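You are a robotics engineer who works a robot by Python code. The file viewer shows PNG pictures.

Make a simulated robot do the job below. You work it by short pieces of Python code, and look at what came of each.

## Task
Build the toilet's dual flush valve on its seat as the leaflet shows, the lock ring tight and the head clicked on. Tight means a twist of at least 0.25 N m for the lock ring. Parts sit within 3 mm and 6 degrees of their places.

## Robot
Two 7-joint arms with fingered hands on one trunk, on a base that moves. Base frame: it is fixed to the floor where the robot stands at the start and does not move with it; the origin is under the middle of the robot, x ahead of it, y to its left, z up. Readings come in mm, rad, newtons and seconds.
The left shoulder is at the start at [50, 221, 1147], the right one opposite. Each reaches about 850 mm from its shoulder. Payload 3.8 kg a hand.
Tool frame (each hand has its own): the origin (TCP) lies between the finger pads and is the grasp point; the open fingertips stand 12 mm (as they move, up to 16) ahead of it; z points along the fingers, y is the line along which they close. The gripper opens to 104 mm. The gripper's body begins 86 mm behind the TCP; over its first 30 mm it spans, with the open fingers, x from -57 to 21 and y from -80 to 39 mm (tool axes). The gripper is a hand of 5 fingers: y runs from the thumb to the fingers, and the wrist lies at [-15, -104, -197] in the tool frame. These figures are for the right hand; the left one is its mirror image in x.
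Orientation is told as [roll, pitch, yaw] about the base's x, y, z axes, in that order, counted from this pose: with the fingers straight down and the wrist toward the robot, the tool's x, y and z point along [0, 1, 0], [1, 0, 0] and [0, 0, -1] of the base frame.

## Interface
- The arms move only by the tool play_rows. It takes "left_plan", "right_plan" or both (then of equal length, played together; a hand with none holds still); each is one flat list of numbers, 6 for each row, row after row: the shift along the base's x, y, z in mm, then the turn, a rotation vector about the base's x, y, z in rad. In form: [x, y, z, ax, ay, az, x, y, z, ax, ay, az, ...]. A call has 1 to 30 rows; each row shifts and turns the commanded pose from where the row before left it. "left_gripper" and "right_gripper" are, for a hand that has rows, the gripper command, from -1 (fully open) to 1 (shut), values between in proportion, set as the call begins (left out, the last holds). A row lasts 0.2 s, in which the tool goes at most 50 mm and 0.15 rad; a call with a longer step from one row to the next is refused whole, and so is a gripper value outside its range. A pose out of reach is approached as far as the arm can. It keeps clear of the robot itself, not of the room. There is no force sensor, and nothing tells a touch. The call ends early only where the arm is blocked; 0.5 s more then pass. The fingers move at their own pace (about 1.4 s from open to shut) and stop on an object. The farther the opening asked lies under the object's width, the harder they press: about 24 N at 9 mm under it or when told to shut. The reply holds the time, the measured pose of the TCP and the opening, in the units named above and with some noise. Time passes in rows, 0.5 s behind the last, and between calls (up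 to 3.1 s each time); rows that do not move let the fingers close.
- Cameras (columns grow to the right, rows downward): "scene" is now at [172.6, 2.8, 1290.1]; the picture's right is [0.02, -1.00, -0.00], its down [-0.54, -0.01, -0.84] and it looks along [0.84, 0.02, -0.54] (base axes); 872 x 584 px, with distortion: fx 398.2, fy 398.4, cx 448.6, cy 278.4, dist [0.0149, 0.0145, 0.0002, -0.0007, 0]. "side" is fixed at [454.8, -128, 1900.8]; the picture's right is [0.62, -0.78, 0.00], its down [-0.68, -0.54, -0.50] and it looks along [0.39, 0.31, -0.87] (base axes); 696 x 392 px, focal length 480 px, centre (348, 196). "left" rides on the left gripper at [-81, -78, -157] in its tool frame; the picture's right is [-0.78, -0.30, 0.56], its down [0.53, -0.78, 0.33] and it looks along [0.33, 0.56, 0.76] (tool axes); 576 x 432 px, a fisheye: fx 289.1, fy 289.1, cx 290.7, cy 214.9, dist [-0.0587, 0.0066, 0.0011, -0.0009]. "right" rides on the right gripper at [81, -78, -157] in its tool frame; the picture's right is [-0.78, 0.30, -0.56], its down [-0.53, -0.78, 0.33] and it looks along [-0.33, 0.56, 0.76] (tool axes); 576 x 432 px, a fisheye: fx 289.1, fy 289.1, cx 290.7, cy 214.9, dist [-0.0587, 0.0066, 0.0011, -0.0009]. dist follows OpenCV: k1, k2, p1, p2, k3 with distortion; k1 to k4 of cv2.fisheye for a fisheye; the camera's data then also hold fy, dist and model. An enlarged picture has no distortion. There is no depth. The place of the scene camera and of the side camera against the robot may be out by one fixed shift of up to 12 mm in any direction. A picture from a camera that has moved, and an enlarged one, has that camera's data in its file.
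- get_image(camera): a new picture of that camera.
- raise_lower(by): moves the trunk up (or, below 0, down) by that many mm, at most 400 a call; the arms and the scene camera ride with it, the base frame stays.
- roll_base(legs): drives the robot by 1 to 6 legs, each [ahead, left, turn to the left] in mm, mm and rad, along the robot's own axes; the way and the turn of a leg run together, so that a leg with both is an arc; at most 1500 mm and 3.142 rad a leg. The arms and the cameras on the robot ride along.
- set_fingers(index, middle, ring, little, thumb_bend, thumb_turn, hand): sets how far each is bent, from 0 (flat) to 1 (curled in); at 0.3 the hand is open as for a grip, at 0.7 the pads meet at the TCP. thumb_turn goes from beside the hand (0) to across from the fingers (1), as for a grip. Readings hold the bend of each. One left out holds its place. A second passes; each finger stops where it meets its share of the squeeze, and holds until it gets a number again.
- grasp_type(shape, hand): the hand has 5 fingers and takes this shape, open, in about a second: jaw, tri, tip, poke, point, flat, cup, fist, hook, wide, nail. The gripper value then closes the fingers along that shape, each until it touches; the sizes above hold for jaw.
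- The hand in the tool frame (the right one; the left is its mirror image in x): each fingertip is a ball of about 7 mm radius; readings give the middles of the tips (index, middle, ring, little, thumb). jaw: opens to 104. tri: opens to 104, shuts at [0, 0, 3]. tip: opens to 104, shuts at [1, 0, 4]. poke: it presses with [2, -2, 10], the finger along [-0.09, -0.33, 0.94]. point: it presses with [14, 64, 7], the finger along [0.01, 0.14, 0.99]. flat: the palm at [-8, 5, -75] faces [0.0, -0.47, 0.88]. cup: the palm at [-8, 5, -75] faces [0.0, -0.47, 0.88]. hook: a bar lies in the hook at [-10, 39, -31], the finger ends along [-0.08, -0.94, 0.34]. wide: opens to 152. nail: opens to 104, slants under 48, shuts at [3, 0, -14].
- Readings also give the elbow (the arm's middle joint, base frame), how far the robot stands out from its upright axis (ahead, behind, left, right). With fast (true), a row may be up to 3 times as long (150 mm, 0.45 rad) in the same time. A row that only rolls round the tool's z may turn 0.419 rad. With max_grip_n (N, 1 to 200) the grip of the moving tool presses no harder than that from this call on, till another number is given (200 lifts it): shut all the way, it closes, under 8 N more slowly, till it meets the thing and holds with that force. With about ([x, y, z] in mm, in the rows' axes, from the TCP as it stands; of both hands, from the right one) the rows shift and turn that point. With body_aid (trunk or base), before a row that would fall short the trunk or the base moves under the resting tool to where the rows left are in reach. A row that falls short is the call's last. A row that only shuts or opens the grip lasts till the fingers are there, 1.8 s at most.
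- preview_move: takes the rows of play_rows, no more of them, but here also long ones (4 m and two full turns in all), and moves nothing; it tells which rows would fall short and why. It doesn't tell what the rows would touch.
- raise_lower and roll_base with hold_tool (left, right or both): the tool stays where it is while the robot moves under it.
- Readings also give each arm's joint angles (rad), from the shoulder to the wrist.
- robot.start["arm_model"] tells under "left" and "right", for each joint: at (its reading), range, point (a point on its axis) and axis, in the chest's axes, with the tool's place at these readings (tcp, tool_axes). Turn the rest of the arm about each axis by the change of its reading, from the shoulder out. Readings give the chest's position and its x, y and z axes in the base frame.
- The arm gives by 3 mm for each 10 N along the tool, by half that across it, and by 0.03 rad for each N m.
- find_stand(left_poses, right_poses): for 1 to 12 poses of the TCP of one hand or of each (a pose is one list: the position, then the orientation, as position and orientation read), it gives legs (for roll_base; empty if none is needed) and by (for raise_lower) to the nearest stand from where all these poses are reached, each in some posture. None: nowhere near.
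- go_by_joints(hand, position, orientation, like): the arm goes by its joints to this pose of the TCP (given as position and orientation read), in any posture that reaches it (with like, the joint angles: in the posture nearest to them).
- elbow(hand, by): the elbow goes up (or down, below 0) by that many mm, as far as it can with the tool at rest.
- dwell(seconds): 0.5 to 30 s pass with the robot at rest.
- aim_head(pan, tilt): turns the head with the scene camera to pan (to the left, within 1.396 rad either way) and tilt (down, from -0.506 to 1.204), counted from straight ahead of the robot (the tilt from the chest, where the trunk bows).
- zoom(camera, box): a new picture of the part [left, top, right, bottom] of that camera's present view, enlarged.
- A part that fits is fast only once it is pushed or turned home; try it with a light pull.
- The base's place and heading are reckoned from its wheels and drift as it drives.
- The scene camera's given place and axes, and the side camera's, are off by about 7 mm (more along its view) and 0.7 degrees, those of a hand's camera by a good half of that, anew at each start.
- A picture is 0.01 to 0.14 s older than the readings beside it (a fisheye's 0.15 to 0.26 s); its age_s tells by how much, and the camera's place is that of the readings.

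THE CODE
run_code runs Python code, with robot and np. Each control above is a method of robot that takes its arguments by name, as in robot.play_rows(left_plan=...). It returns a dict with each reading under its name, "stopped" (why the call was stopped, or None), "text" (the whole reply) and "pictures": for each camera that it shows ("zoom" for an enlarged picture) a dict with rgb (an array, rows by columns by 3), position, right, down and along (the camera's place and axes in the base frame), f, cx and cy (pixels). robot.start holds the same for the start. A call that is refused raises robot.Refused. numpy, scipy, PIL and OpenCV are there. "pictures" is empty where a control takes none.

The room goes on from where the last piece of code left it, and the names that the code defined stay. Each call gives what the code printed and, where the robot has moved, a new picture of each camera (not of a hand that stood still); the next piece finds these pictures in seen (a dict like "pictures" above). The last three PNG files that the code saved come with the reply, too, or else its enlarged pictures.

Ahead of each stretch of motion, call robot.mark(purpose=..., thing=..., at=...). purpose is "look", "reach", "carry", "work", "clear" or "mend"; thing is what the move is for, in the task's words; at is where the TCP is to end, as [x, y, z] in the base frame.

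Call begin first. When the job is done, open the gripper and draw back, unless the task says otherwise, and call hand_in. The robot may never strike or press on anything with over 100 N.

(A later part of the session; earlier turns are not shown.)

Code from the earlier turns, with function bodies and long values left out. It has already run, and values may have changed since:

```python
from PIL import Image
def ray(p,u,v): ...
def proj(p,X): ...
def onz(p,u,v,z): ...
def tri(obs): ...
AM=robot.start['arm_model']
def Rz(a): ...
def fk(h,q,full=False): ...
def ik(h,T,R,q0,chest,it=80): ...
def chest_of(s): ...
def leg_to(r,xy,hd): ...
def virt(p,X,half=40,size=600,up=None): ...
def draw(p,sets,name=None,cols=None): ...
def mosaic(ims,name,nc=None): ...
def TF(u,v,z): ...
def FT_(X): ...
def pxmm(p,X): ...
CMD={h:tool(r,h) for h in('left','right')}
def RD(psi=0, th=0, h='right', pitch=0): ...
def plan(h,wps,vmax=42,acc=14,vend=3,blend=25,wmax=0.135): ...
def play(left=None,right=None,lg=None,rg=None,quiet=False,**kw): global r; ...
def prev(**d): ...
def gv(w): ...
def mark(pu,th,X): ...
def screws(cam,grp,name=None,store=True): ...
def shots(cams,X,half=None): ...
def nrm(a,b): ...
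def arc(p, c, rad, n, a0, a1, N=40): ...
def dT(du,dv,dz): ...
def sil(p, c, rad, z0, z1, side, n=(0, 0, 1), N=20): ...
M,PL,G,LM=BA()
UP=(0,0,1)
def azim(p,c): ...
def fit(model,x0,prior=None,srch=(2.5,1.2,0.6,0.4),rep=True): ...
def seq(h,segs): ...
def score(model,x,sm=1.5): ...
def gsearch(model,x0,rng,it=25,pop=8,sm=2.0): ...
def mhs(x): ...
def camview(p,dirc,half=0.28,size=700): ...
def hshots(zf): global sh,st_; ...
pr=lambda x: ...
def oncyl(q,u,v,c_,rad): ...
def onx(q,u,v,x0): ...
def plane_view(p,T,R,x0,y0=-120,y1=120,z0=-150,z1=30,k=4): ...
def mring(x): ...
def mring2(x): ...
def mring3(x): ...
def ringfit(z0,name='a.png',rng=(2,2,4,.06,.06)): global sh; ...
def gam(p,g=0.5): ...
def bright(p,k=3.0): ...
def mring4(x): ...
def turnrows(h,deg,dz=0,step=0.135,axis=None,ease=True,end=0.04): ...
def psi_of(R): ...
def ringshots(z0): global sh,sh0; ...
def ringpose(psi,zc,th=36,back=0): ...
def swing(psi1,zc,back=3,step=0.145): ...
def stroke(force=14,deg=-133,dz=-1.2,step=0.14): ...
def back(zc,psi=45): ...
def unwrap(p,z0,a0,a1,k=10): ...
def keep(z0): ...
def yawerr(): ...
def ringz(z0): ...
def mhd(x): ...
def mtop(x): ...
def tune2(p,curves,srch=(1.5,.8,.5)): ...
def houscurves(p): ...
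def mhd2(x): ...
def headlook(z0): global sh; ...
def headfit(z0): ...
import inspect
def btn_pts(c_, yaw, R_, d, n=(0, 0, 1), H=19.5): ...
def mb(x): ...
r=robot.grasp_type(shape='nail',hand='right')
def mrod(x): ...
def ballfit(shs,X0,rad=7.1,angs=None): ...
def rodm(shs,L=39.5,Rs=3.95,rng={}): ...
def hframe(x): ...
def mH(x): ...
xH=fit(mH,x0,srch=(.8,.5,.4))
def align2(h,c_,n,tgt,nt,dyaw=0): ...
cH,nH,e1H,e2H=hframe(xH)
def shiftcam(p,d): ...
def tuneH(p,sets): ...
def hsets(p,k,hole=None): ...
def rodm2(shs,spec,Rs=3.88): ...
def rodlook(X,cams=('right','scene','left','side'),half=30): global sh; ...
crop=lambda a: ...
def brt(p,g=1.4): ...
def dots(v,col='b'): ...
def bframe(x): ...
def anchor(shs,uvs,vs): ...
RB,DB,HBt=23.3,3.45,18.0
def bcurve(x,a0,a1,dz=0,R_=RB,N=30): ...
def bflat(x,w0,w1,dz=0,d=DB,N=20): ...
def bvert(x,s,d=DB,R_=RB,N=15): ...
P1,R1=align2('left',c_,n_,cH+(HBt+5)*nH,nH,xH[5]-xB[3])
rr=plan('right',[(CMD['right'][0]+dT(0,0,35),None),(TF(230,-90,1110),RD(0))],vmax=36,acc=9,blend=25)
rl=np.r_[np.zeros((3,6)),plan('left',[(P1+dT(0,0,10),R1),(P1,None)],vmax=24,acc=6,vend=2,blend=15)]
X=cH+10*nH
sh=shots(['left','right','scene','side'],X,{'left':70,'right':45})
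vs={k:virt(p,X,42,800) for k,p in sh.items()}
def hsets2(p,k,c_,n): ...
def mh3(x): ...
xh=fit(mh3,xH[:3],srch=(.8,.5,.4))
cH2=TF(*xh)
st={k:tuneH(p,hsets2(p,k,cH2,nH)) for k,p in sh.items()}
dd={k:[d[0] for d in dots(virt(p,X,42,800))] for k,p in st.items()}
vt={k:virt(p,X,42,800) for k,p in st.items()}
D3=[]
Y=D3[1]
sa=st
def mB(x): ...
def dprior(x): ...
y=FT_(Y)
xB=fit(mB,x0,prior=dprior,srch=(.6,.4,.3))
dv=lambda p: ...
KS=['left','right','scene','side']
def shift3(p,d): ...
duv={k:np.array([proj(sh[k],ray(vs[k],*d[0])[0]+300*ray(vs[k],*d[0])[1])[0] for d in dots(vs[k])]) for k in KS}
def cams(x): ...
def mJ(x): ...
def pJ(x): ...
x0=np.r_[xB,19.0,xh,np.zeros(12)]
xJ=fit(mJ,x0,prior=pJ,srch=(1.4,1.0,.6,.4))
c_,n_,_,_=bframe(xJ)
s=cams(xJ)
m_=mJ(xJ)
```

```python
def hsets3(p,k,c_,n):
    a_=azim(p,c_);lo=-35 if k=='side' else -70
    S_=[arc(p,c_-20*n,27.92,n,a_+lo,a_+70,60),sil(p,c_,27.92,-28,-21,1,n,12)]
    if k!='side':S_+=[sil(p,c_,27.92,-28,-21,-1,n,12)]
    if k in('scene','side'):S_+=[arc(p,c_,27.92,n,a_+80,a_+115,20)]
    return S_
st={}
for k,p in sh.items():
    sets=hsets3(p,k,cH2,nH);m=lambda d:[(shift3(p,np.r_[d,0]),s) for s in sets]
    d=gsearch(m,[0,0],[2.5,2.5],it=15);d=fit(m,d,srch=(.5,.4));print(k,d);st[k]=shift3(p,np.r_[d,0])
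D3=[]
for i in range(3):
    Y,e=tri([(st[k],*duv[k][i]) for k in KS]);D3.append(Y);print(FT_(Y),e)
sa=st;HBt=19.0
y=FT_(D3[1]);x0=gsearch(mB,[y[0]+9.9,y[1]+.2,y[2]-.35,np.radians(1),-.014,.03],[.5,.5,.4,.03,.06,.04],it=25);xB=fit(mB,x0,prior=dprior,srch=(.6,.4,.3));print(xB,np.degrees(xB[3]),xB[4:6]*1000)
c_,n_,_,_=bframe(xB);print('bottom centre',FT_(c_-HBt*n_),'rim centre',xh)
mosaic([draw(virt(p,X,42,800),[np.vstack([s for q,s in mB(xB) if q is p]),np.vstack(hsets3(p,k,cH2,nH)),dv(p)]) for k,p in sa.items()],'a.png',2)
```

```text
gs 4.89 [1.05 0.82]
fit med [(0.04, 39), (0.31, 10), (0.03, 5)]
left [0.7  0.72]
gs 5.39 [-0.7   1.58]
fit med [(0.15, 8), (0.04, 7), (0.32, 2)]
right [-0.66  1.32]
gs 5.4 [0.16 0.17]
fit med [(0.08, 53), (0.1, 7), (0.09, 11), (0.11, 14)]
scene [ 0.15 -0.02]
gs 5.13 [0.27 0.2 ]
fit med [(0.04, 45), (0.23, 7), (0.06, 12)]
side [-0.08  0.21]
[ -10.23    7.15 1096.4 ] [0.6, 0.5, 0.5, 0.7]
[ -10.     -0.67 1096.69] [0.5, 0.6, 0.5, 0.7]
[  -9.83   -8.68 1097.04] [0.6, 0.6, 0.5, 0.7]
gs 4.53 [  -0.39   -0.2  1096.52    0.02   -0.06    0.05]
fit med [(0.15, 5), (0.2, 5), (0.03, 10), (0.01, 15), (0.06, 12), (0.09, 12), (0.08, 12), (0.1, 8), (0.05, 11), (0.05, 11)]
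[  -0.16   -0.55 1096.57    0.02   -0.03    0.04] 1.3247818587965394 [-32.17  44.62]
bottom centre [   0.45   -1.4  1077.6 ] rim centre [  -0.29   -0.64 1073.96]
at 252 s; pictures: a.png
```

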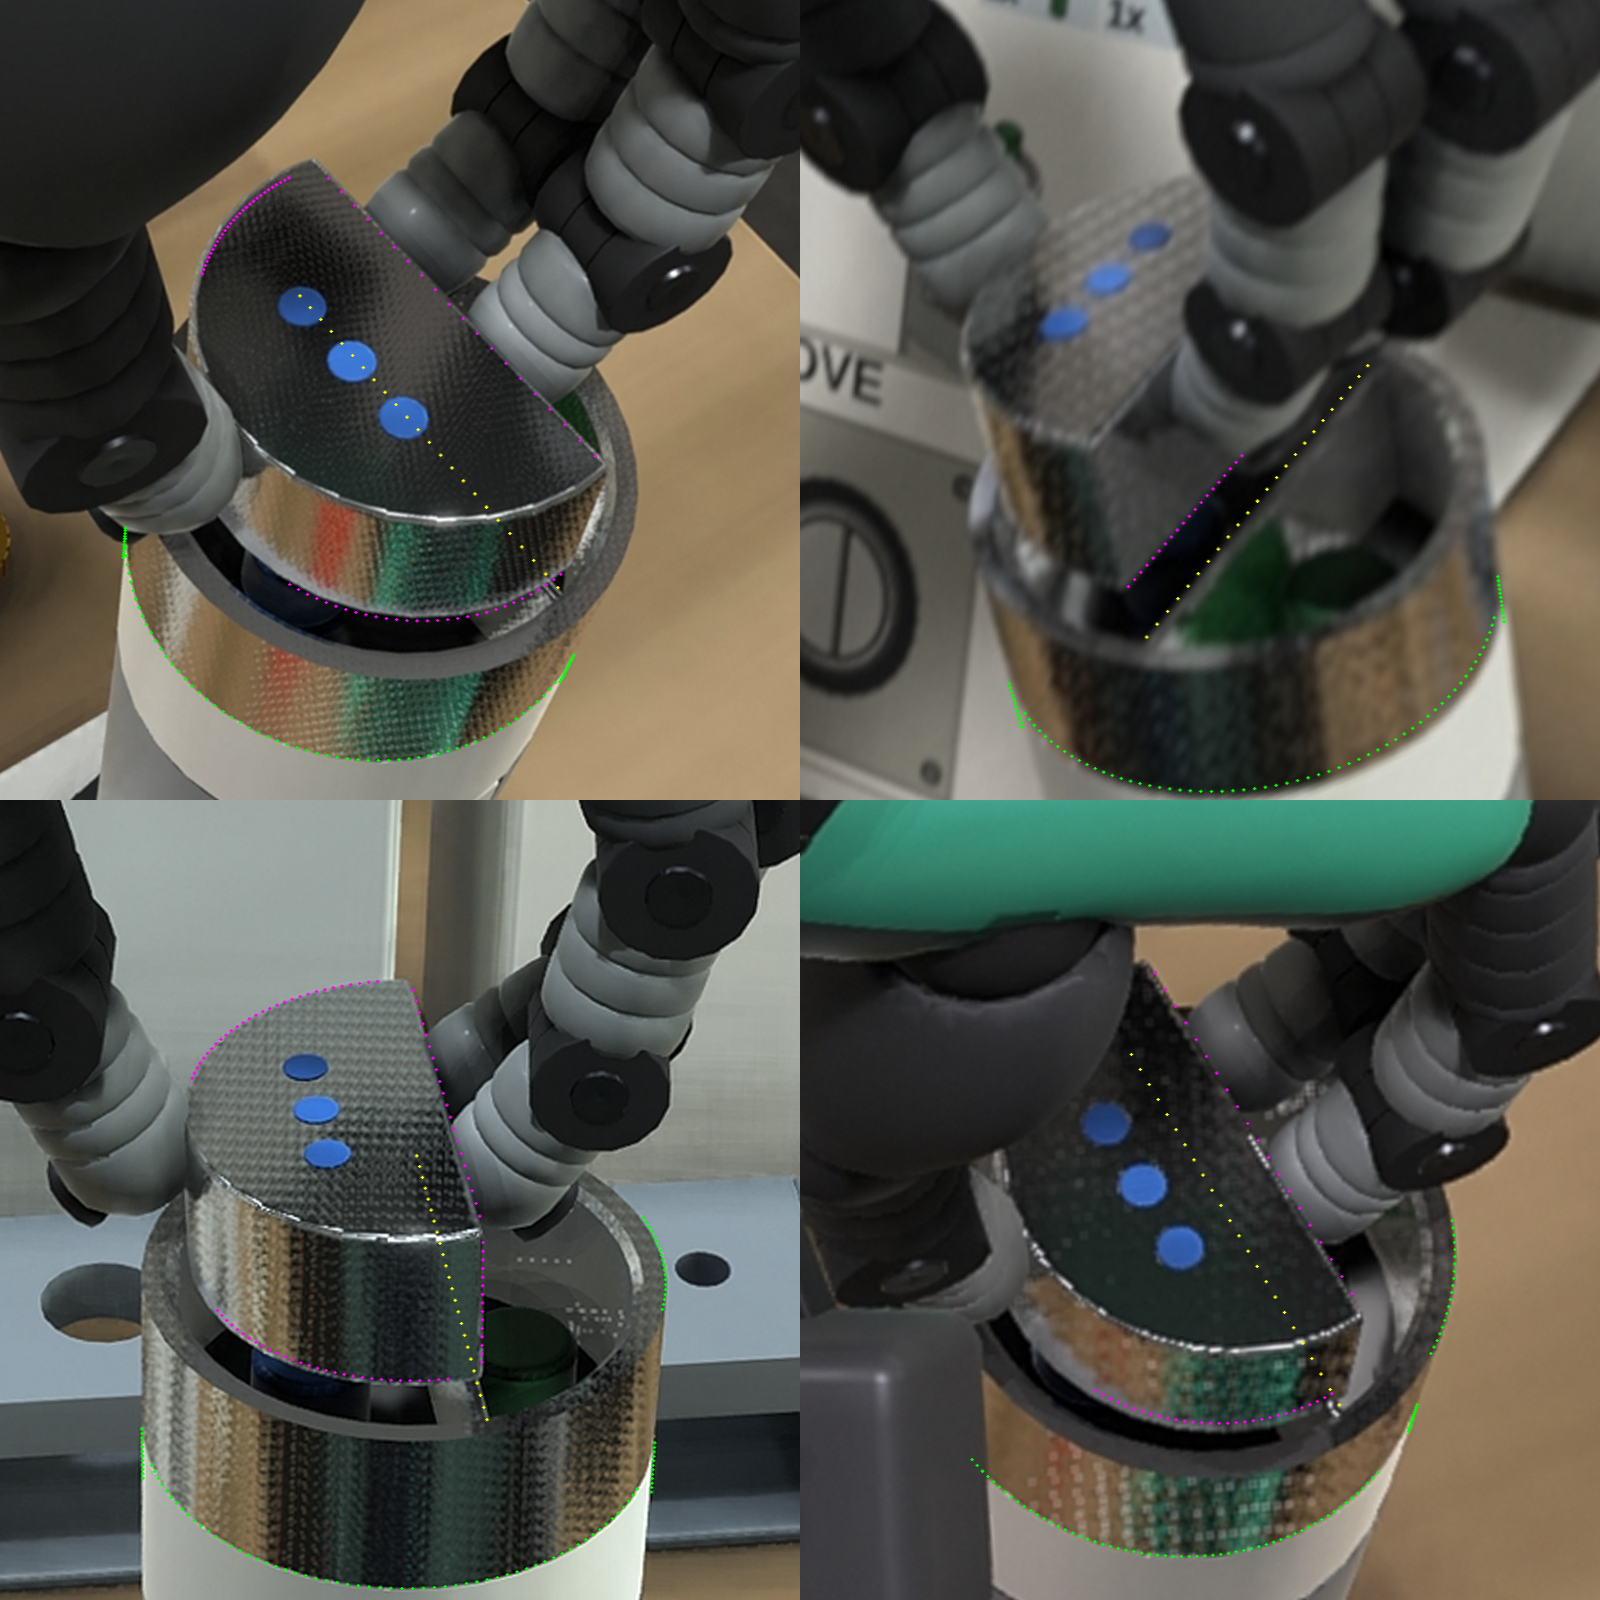

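```python
HBt=19.0
cb=TF(0.3,-1.65,1077.6);nb=nrm(-.025,.042)
Pa,Ra=align2('left',cb,nb,cH2+dT(0,.05,0)+2.0*nH,nH,0);Pb=Pa-7.5*nH
mark('carry','blue button',Pb)
rl=seq('left',[([(Pa,Ra),(Pb,None)],dict(vmax=1.8,acc=1.5,vend=1.2,blend=.5,wmax=.02))]);print(len(rl))
play(left=rl)
def btnlook():
    global sh,vs
    sh=shots(['left','right','scene','side'],X,{'left':70,'right':45})
    vs={k:virt(p,X,42,800) for k,p in sh.items()}
    mosaic([v['rgb'] for v in vs.values()],'a.png',2)
btnlook()
```

```text
7
left at [  -8.75    4.32 1086.3 ] cmd [ -10.23    4.83 1084.96] rot err [-6.38 -2.06  3.05] open 23.4 t 253.4
FL [2.33 0.87] FR [2.02 0.81] BL [2.38 0.7 ] 
left loc 3 [ 0.28  0.64 -1.86] [-1.6   1.79 -0.8 ] cost 2.1
FL [ 0.26 -1.48] FR [-0.15 -1.18] BR [-0.48 -1.06] 
right loc 3 [ 0.85 -0.54  0.34] [-1.77 -0.58  3.27] cost 2.4
FL [-0.11 -0.1 ] FR [ 0.   -0.12] BL [-0.03  0.18] BR [-0.34 -0.02] 
scene loc 4 [-0.49 -0.29  0.28] [-0.46  0.93 -0.23] cost 2.5
FL [-0.17 -0.3 ] FR [-0.2  -0.29] BL [-0.   -0.03] 
side loc 3 [ 0.03 -0.11  0.07] [ 0.1   0.01 -0.09] cost 1.8
at 253 s; pictures: scene, left, side, a.png
```

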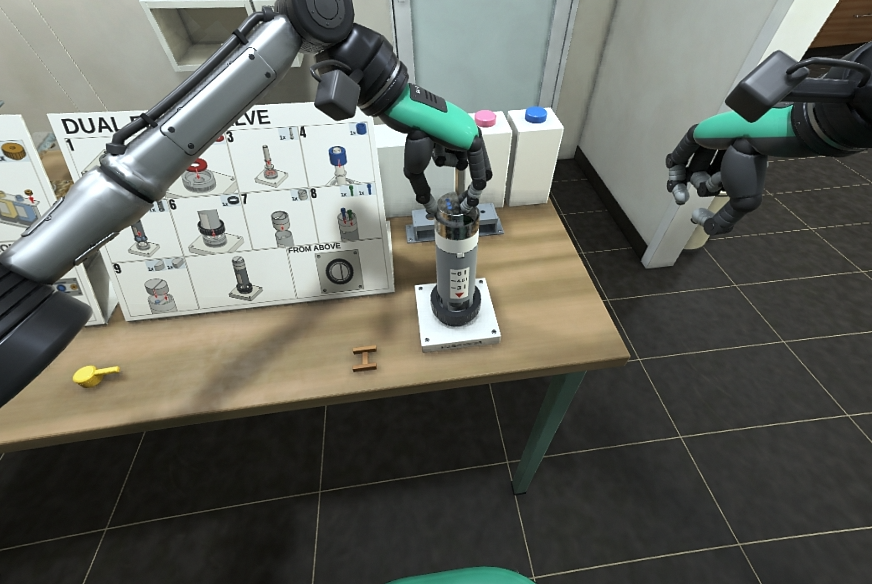

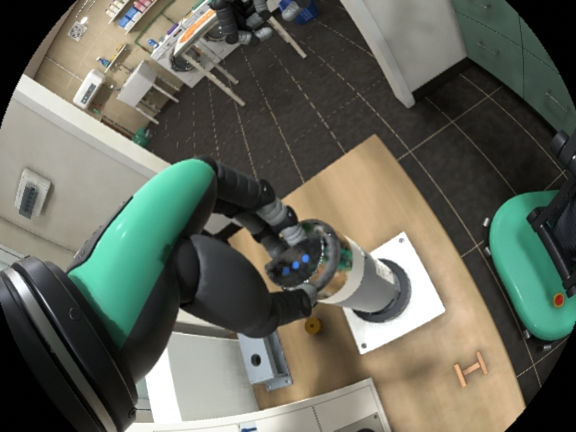

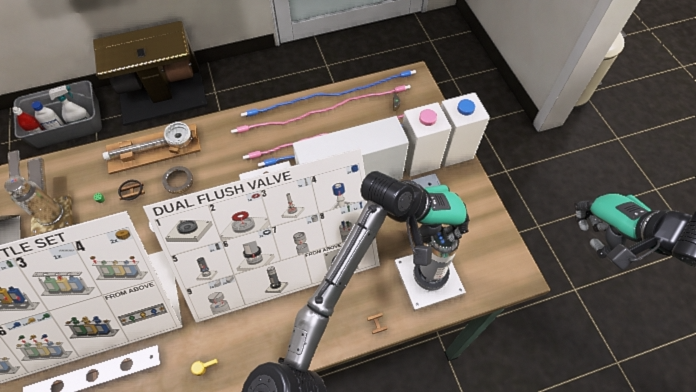

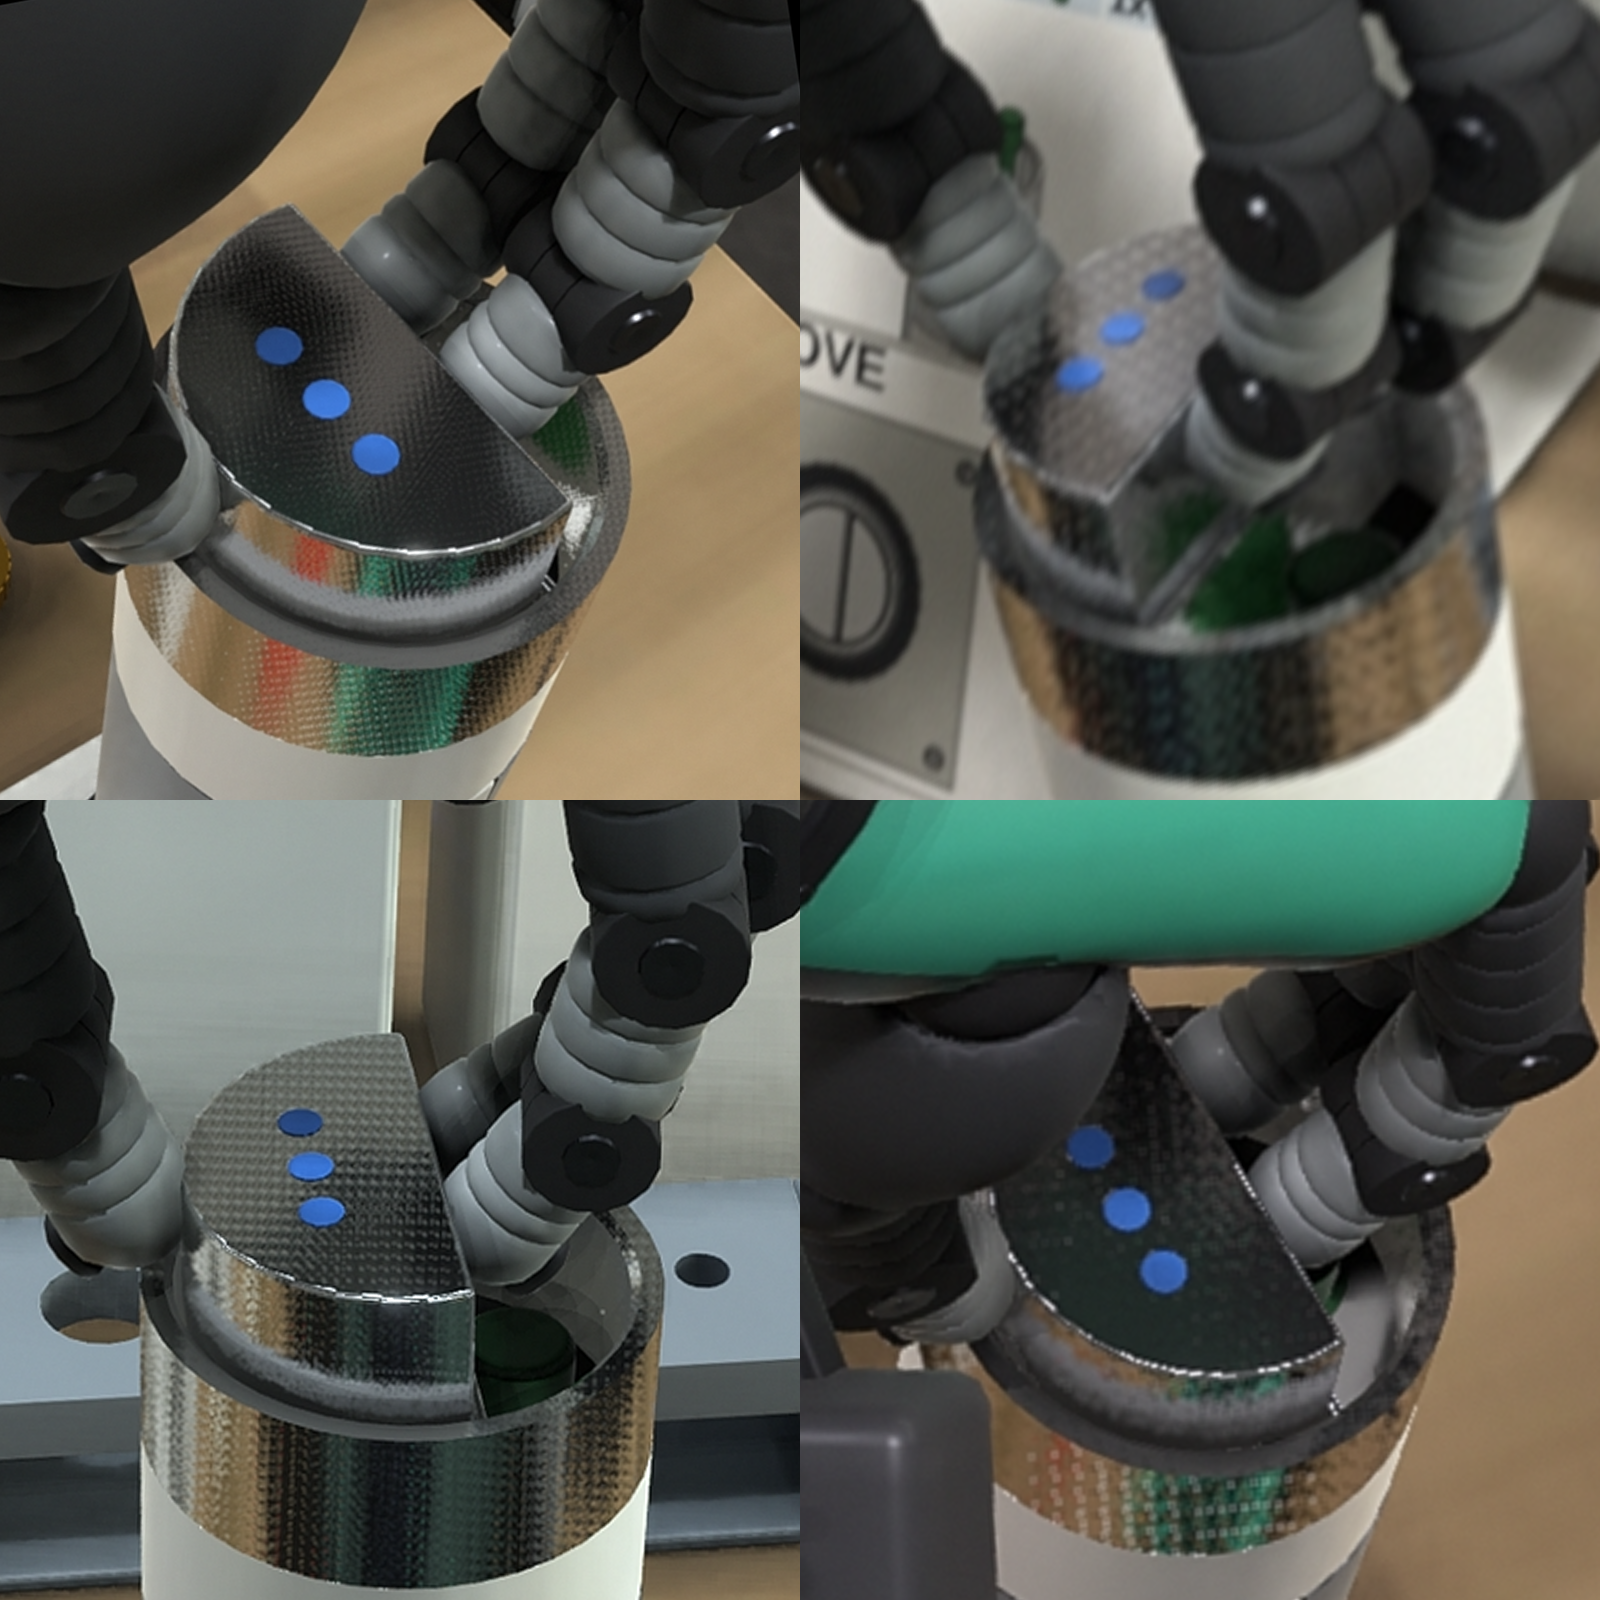

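```python
def dots3():
    dd={k:[d[0] for d in dots(v)][-3:] for k,v in vs.items()};dd={k:v for k,v in dd.items() if len(v)==3 and k in('scene','side','left')}
    for i in range(3):
        Y,e=tri([(vs[k],*dd[k][i]) for k in dd]);print('dot',FT_(Y),e)
dots3()
mark('clear','blue button',CMD['left'][0])
play(left=np.zeros((1,6)),lg=gv(33))
btnlook();dots3()
```

```text
dot [ -10.35    8.6  1087.82] [0.7, 0.3, 0.6]
dot [ -10.18    0.64 1087.99] [0.7, 0.2, 0.6]
dot [  -9.96   -7.29 1088.1 ] [0.7, 0.2, 0.6]
left at [  -8.55    4.56 1086.  ] cmd [ -10.23    4.83 1084.96] rot err [-6.38 -2.06  3.05] open 32.1 t 255.0
FL [2.04 0.75] FR [1.98 0.65] BL [2.28 0.77] 
left loc 3 [ 0.41  0.67 -1.22] [-2.07  1.54 -1.48] cost 1.5
FL [ 0.22 -1.59] FR [-0.24 -1.24] 
right loc 2 [ 1.02 -0.17 -0.4 ] [-0.1   0.69  2.79] cost 1.1
FL [-0.09 -0.11] FR [-0.04 -0.19] BL [0.06 0.13] 
scene loc 3 [ 0.09 -0.33  0.44] [-0.51 -0.25 -1.24] cost 0.4
FL [-0.17 -0.3 ] FR [-0.2  -0.29] BL [-0.   -0.03] 
side loc 3 [ 0.03 -0.11  0.07] [ 0.1   0.01 -0.09] cost 1.9
dot [ -10.36    8.49 1082.31] [0.7, 0.3, 0.5]
dot [ -10.45    0.64 1082.48] [0.7, 0.3, 0.5]
dot [ -10.48   -7.26 1082.55] [0.6, 0.3, 0.6]
at 255 s; pictures: scene, left, side, a.png
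```

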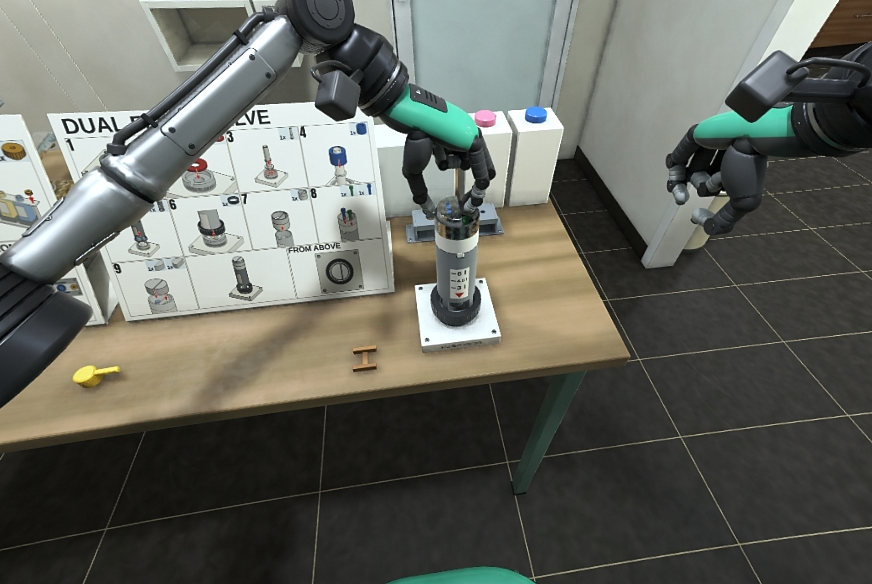

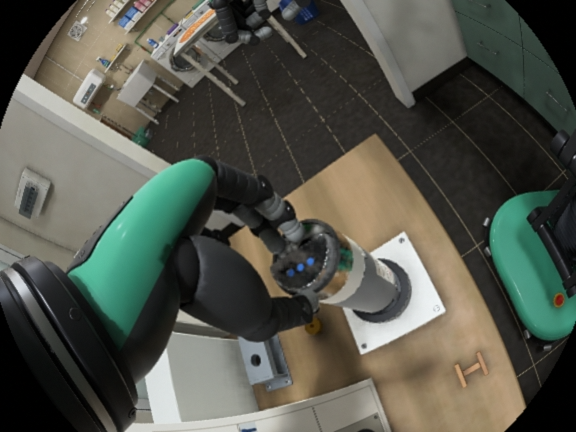

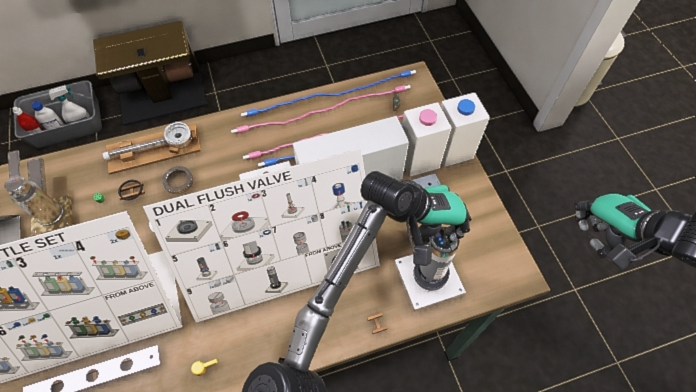

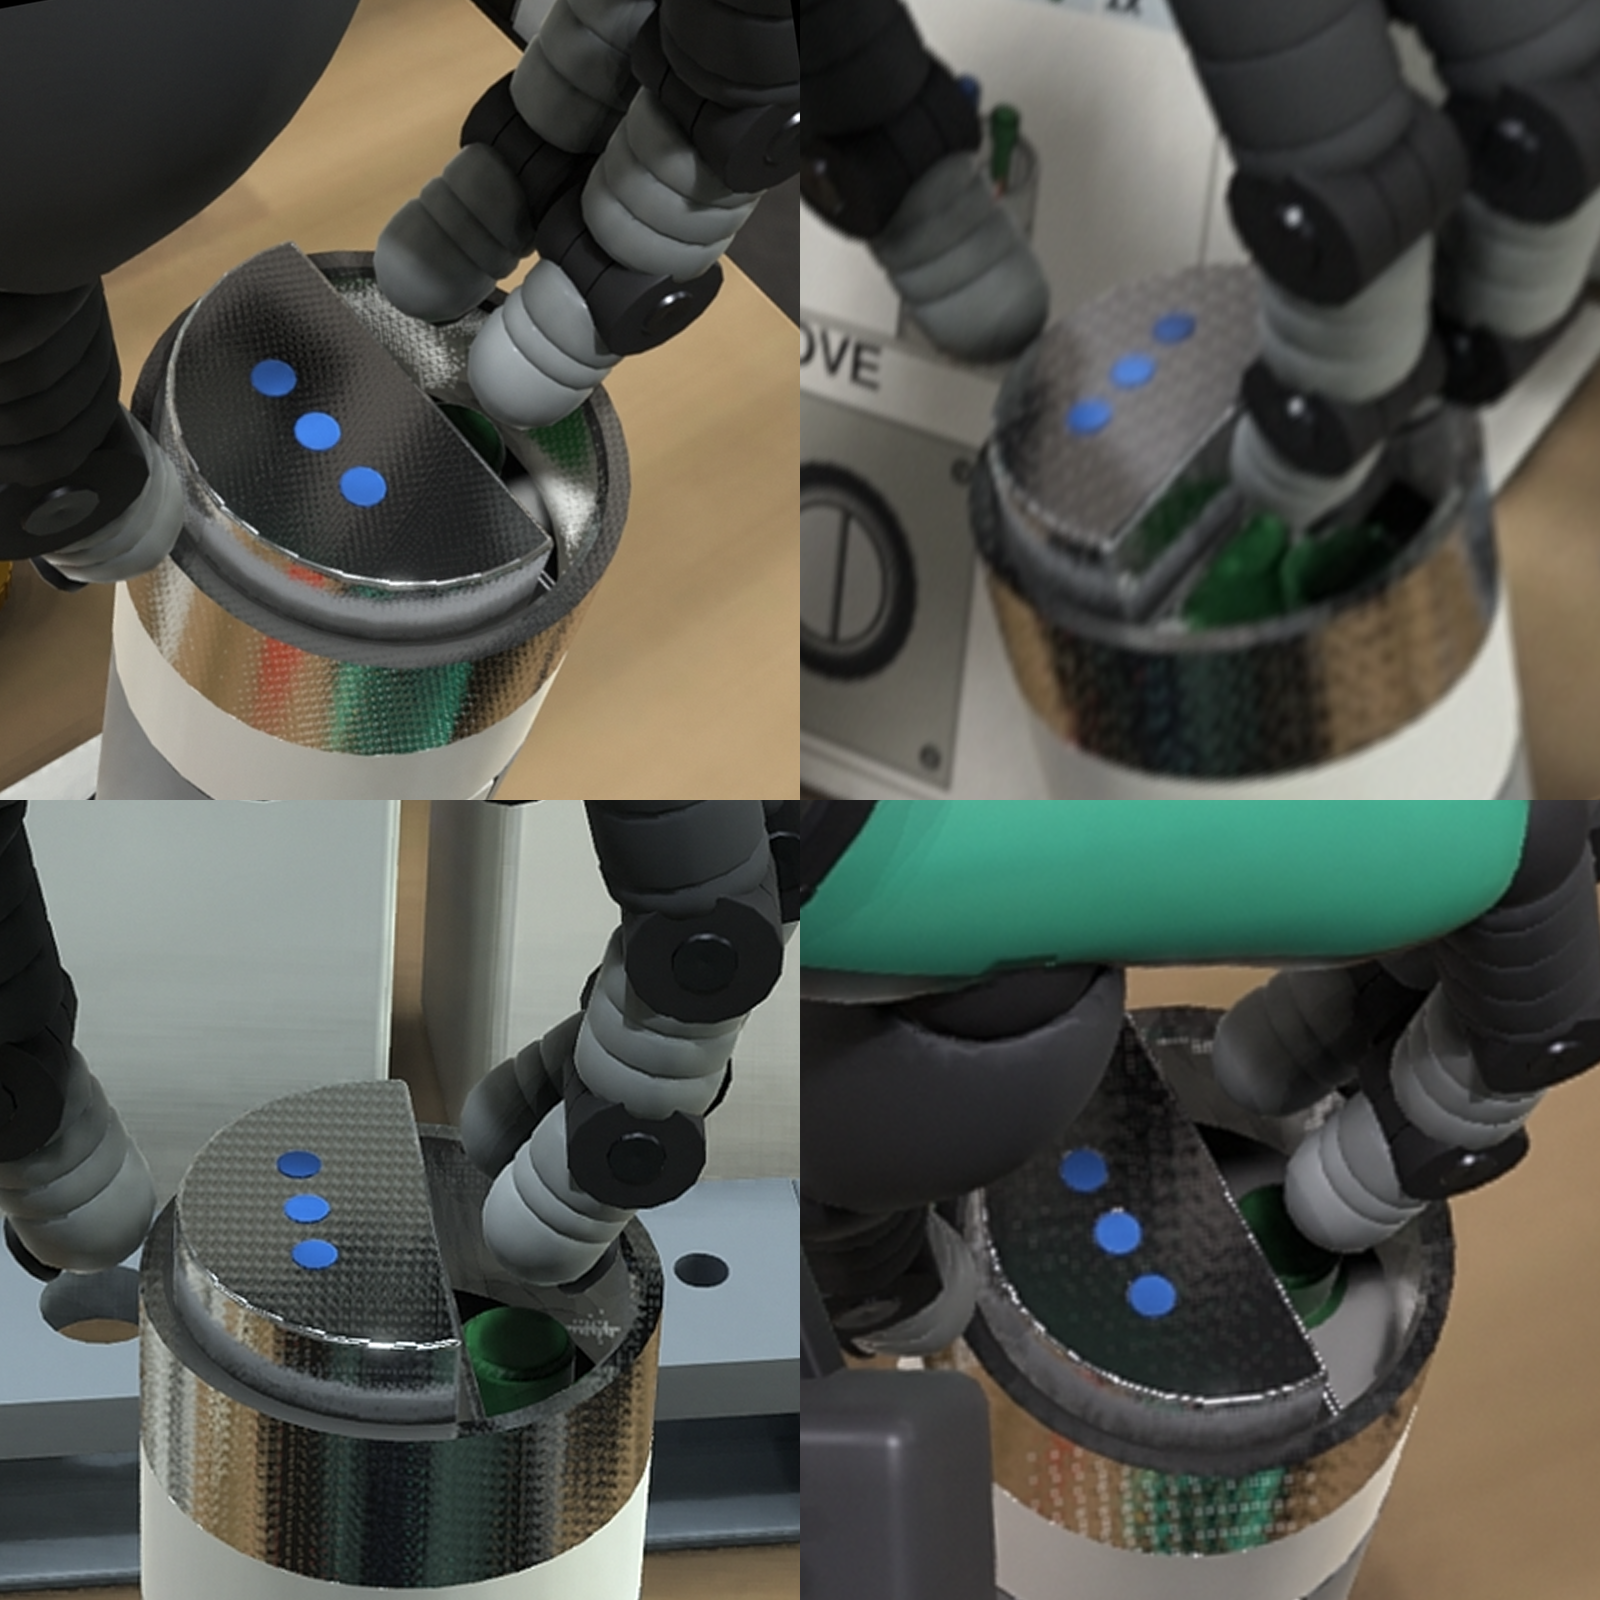

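```python
Xg=TF(125,513,875)
sg=shots(['side'],Xg)['side']
vg=virt(sg,Xg,70,900);Image.fromarray(vg['rgb']).save('a.png');print(dots(vg,'g'))
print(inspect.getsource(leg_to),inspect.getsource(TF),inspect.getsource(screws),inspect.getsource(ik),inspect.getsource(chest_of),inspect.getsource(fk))
print(r['text'])
```

```text
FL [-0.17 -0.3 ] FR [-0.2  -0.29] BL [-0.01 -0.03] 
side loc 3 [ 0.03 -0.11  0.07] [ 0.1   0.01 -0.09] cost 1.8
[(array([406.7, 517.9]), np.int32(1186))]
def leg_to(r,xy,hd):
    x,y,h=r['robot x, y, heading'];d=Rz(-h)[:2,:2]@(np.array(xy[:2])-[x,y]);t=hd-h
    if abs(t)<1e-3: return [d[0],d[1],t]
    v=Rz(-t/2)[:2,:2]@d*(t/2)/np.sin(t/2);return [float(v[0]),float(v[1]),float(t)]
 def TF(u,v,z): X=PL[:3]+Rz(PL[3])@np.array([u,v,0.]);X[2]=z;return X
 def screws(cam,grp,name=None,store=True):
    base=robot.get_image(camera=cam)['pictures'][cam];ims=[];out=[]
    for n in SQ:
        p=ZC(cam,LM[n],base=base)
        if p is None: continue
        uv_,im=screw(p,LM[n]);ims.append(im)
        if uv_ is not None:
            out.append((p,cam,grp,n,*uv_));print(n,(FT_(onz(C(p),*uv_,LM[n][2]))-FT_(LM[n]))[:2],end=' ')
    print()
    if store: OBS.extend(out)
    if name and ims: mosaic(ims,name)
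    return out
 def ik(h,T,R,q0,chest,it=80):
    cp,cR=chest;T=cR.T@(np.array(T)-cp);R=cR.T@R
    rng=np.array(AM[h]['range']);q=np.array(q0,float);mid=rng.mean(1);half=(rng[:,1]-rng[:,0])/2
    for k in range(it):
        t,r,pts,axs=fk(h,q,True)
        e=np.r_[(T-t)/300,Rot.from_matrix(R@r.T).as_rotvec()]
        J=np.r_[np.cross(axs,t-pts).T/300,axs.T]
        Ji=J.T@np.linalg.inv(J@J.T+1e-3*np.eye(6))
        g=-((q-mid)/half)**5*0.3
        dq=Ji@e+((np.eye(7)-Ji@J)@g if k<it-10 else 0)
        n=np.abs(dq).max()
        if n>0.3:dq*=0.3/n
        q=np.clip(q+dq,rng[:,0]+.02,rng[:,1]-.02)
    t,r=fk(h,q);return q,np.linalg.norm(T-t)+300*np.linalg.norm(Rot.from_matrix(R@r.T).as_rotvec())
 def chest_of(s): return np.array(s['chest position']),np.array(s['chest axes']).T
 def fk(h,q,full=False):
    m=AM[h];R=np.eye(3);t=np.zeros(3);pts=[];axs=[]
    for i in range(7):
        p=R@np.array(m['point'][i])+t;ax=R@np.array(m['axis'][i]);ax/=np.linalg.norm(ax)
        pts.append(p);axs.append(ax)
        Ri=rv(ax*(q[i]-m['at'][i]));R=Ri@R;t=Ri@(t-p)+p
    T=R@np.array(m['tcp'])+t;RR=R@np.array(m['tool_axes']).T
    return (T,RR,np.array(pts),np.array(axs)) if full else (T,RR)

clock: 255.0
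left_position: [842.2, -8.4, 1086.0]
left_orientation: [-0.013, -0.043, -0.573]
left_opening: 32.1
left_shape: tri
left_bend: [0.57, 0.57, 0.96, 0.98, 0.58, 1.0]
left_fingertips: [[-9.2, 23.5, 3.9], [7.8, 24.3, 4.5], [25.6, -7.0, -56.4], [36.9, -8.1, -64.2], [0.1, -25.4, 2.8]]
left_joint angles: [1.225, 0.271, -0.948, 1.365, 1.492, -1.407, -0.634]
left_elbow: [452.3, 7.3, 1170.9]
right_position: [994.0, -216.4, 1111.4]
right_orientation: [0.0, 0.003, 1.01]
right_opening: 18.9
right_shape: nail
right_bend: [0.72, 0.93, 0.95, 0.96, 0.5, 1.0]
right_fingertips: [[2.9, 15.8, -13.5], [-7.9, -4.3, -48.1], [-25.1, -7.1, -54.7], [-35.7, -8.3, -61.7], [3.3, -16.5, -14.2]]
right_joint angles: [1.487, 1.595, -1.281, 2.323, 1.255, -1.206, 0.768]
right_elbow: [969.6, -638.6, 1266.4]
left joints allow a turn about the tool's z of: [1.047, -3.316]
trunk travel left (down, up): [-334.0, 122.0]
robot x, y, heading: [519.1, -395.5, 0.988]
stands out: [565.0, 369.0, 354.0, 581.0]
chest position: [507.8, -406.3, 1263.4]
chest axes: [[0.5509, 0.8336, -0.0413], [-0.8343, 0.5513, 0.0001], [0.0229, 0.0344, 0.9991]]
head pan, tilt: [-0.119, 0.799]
at 255 s; pictures: a.png
```

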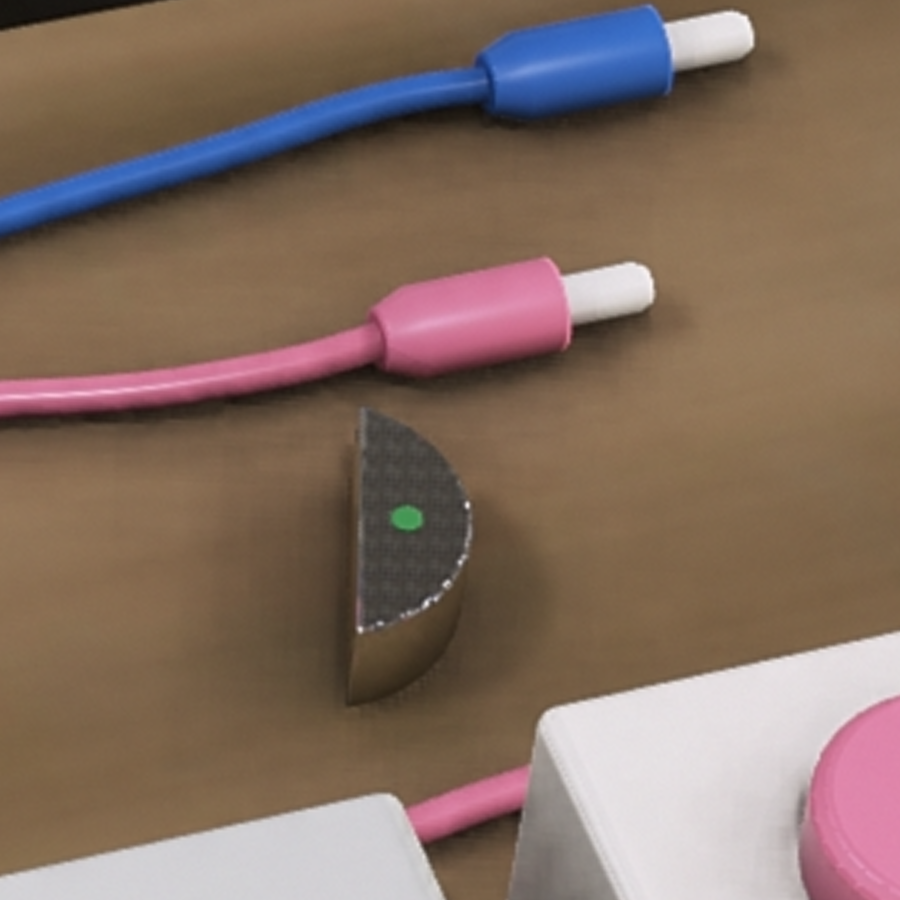

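```python
g={n:FT_(onz(vg,*uv,879.7)) for n,uv in dict(far=(362,408),near=(358,631),apex=(471,520),dot=(406.7,517.9)).items()};print(g)
d=g['far']-g['near'];print(np.linalg.norm(d),np.degrees(np.arctan2(d[1],d[0])))
for n,uv,z in[('plug',(470,318),868),('plug tip',(650,287),868),('hose1',(200,385),864),('hose2',(470,800),864),('bottle corner',(545,710),1035),('box corner',(390,797),1017)]: print(n,FT_(onz(vg,*uv,z)))
PSG=np.degrees(np.arctan2(d[1],d[0]))
GC=(g['far']+g['near'])/4+g['apex']/2;print('grip centre',GC,'psi',PSG)
ch0=chest_of(r);x0_,y0_,h0_=r['robot x, y, heading']
def chest_at(u,v,hd_deg,dz=0):
    h=PL[3]+np.radians(hd_deg);Rr=Rz(h-h0_);B=TF(u,v,0)
    return B+Rr@(ch0[0]-[x0_,y0_,0])+[0,0,dz],Rr@ch0[1]
print('now',FT_([x0_,y0_,0]),np.degrees(h0_-PL[3]), np.round(AM['right']['range'],2).tolist())
def marg(h,q): R_=np.array(AM[h]['range']);return np.min(np.minimum(q-R_[:,0],R_[:,1]-q))
q0=np.array(r['right_joint angles'])
for st_ in[(640,100,180),(640,200,180),(630,0,170),(620,-50,160),(600,-150,150),(560,-250,140),(640,100,170),(640,50,165)]:
    c=chest_at(*st_);o=[];q=q0
    for X_,ps in[(TF(GC[0],GC[1],1110),PSG),(TF(GC[0],GC[1],878),PSG),(TF(100,250,1110),85),(TF(15,0,1110),91),(TF(15,0,1084),91)]:
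        q,e=ik('right',X_,RD(ps),q,c);o.append((round(e),round(marg('right',q),2),round(q[3],2)))
    print(st_,o)
```

```text
{'far': array([112.8 , 521.01, 879.7 ]), 'near': array([ 96.87, 478.49, 879.7 ]), 'apex': array([121.32, 494.91, 879.7 ]), 'dot': array([111.84, 497.93, 879.7 ])}
45.40107895354434 69.4591461151789
plug [140.53 544.   868.  ]
plug tip [170.89 542.8  868.  ]
hose1 [ 95.72 544.98 864.  ]
hose2 [107.92 454.38 864.  ]
bottle corner [  57.5   340.35 1035.  ]
box corner [  39.98  345.46 1017.  ]
grip centre [113.08 497.33 879.7 ] psi 69.4591461151789
now [ -74.74 -495.3     0.  ] 88.91570888400311 [[-1.15, 2.97], [-0.4, 2.57], [-2.57, 2.57], [0.03, 2.51], [-2.86, 2.86], [-2.01, 2.01], [-3.0, 3.0]]
(640, 100, 180) [(0, np.float64(0.71), np.float64(1.8)), (0, np.float64(0.88), np.float64(1.63)), (0, np.float64(0.61), np.float64(1.87)), (0, np.float64(0.34), np.float64(0.92)), (0, np.float64(0.34), np.float64(0.93))]
(640, 200, 180) [(0, np.float64(0.58), np.float64(1.91)), (0, np.float64(0.77), np.float64(1.74)), (0, np.float64(0.57), np.float64(1.75)), (246, np.float64(0.02), np.float64(0.05)), (245, np.float64(0.02), np.float64(0.05))]
(630, 0, 170) [(0, np.float64(0.8), np.float64(1.47)), (0, np.float64(1.22), np.float64(1.28)), (0, np.float64(0.7), np.float64(1.75)), (0, np.float64(0.42), np.float64(1.07)), (0, np.float64(0.43), np.float64(1.08))]
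(620, -50, 160) [(0, np.float64(0.84), np.float64(1.14)), (0, np.float64(0.88), np.float64(0.91)), (0, np.float64(0.75), np.float64(1.59)), (0, np.float64(0.32), np.float64(1.0)), (0, np.float64(0.32), np.float64(1.01))]
(600, -150, 150) [(19, np.float64(0.02), np.float64(0.05)), (69, np.float64(0.36), np.float64(0.4)), (0, np.float64(0.83), np.float64(1.32)), (0, np.float64(0.35), np.float64(1.01)), (0, np.float64(0.35), np.float64(1.02))]
(560, -250, 140) [(118, np.float64(0.02), np.float64(0.05)), (189, np.float64(0.02), np.float64(0.05)), (1459, np.float64(0.02), np.float64(0.05)), (1572, np.float64(0.02), np.float64(0.05)), (1586, np.float64(0.02), np.float64(0.05))]
(640, 100, 170) [(0, np.float64(0.72), np.float64(1.64)), (0, np.float64(1.05), np.float64(1.47)), (0, np.float64(0.66), np.float64(1.7)), (40, np.float64(0.02), np.float64(0.51)), (31, np.float64(0.02), np.float64(0.53))]
(640, 50, 165) [(0, np.float64(0.77), np.float64(1.45)), (0, np.float64(1.13), np.float64(1.26)), (0, np.float64(0.7), np.float64(1.63)), (0, np.float64(0.04), np.float64(0.61)), (0, np.float64(0.05), np.float64(0.63))]
at 255 s; pictures: none, as the robot has not moved
```

```python
def legs_for(poses):
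    cur=dict(r);out=[]
    for u,v,hd in poses:
        B=TF(u,v,0);h=PL[3]+np.radians(hd);out.append([float(a) for a in leg_to(cur,B,h)]);cur={'robot x, y, heading':[B[0],B[1],h]}
    return out
def sweep(legs,N=30):
    x,y,h=r['robot x, y, heading'];o=[]
    for a,l,t in legs:
        for i in range(N):
            d=Rz(h+t/N/2)[:2,:2]@[a/N,l/N];x+=d[0];y+=d[1];h+=t/N;o.append([*FT_([x,y,0])[:2],np.degrees(h-PL[3])])
    return np.array(o)
for poses in([(635,20,175)],[(500,-430,128),(635,20,175)]):
    L=legs_for(poses);S_=sweep(L);print(np.round(L,3).tolist())
    dt=np.hypot(np.maximum(S_[:,0]-250,0),np.maximum(-112-S_[:,1],0))
    print('min to table',dt.min(),'leg',np.hypot(S_[:,0]-195,S_[:,1]+70).min(),'jamb',np.hypot(S_[:,0]-1055,S_[:,1]+525).min(),'umax',S_[:,0].max(),'vmin',S_[:,1].min())
rl=plan('left',[(CMD['left'][0]+dT(0,0,50),None),(TF(-250,-162,1135),RD(-50,h='left'))],vmax=38,acc=8,blend=25)
prev(left=rl);print(len(rl))
```

```text
[[-100.516, -960.096, 1.502]]
min to table 288.90238085587004 leg 357.09636496881853 jamb 602.5862918939824 umax 635.0741785703297 vmin -499.99930882361616
[[-122.387, -576.967, 0.682], [98.829, -473.036, 0.82]]
min to table 379.7130665854005 leg 441.0974659495489 jamb 522.6626983580294 umax 639.1361280793456 vmin -517.6632860730813
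every row is in reach
left fingertips at the last pose, as now bent (base frame): [[572.0, -27.0, 1132.0], [571.0, -10.0, 1132.0], [538.0, 2.0, 1192.0], [535.0, 14.0, 1200.0], [524.0, -25.0, 1133.0]]
14
at 255 s; pictures: scene, side
```

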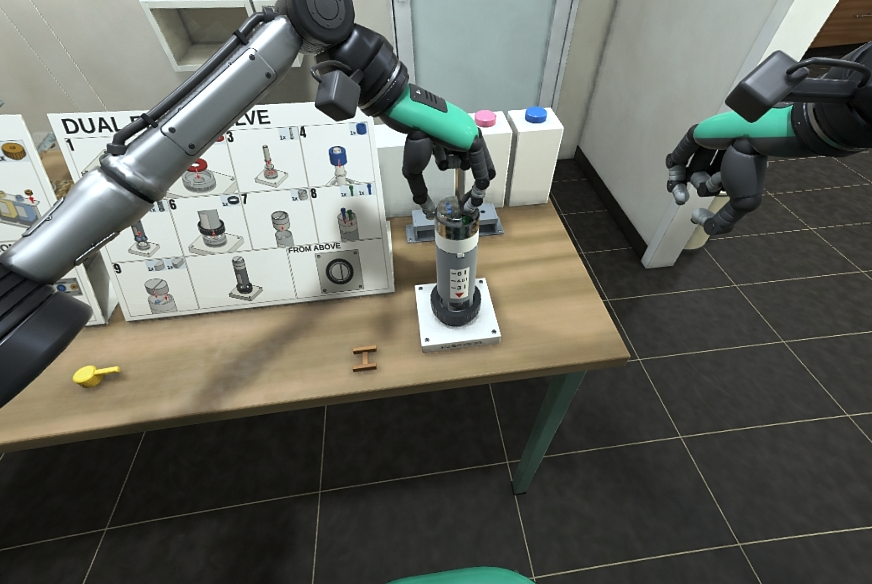

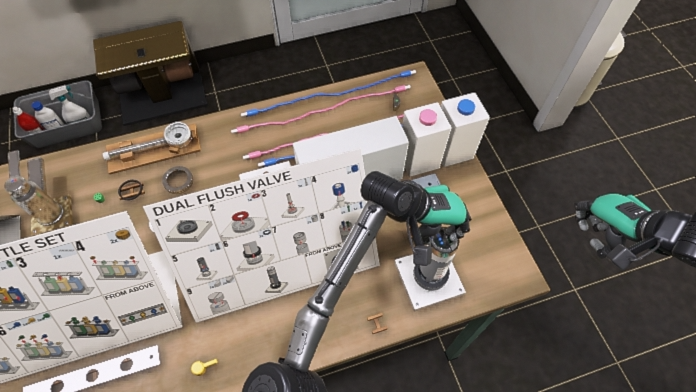

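```python
mark('clear','blue button',TF(-250,-162,1135))
play(left=rl)
X=cH2+4*nH
sH=shots(['scene','side'],X)
mosaic([virt(p,X,42,900)['rgb'] for p in sH.values()],'a.png',2)
r_before=dict(r);REL={h:(Rz(-r['robot x, y, heading'][2])@(CMD[h][0]-np.r_[r['robot x, y, heading'][:2],0]),Rz(-r['robot x, y, heading'][2])@CMD[h][1]) for h in CMD}
print(r['stands out'],r['left_elbow'],r['right_elbow'])
```

```text
left at [-251.32 -165.16 1135.3 ] cmd [-250. -162. 1135.] rot err [-1.66 -2.69 -1.26] open 32.1 t 258.3
FL [-0.12 -0.09] FR [-0.   -0.12] BL [-0.08  0.15] BR [0.02 0.05] 
scene loc 4 [-0.06 -0.25  0.7 ] [-0.46  0.15 -0.47] cost 0.3
FL [-0.17 -0.3 ] FR [-0.2  -0.29] BL [-0.1  -0.09] 
side loc 3 [ 0.03 -0.11  0.06] [ 0.11  0.02 -0.08] cost 1.1
[468.0, 369.0, 580.0, 581.0] [125.3, -58.5, 1257.4] [969.6, -638.6, 1266.4]
at 258 s; pictures: scene, left, side, a.png
```

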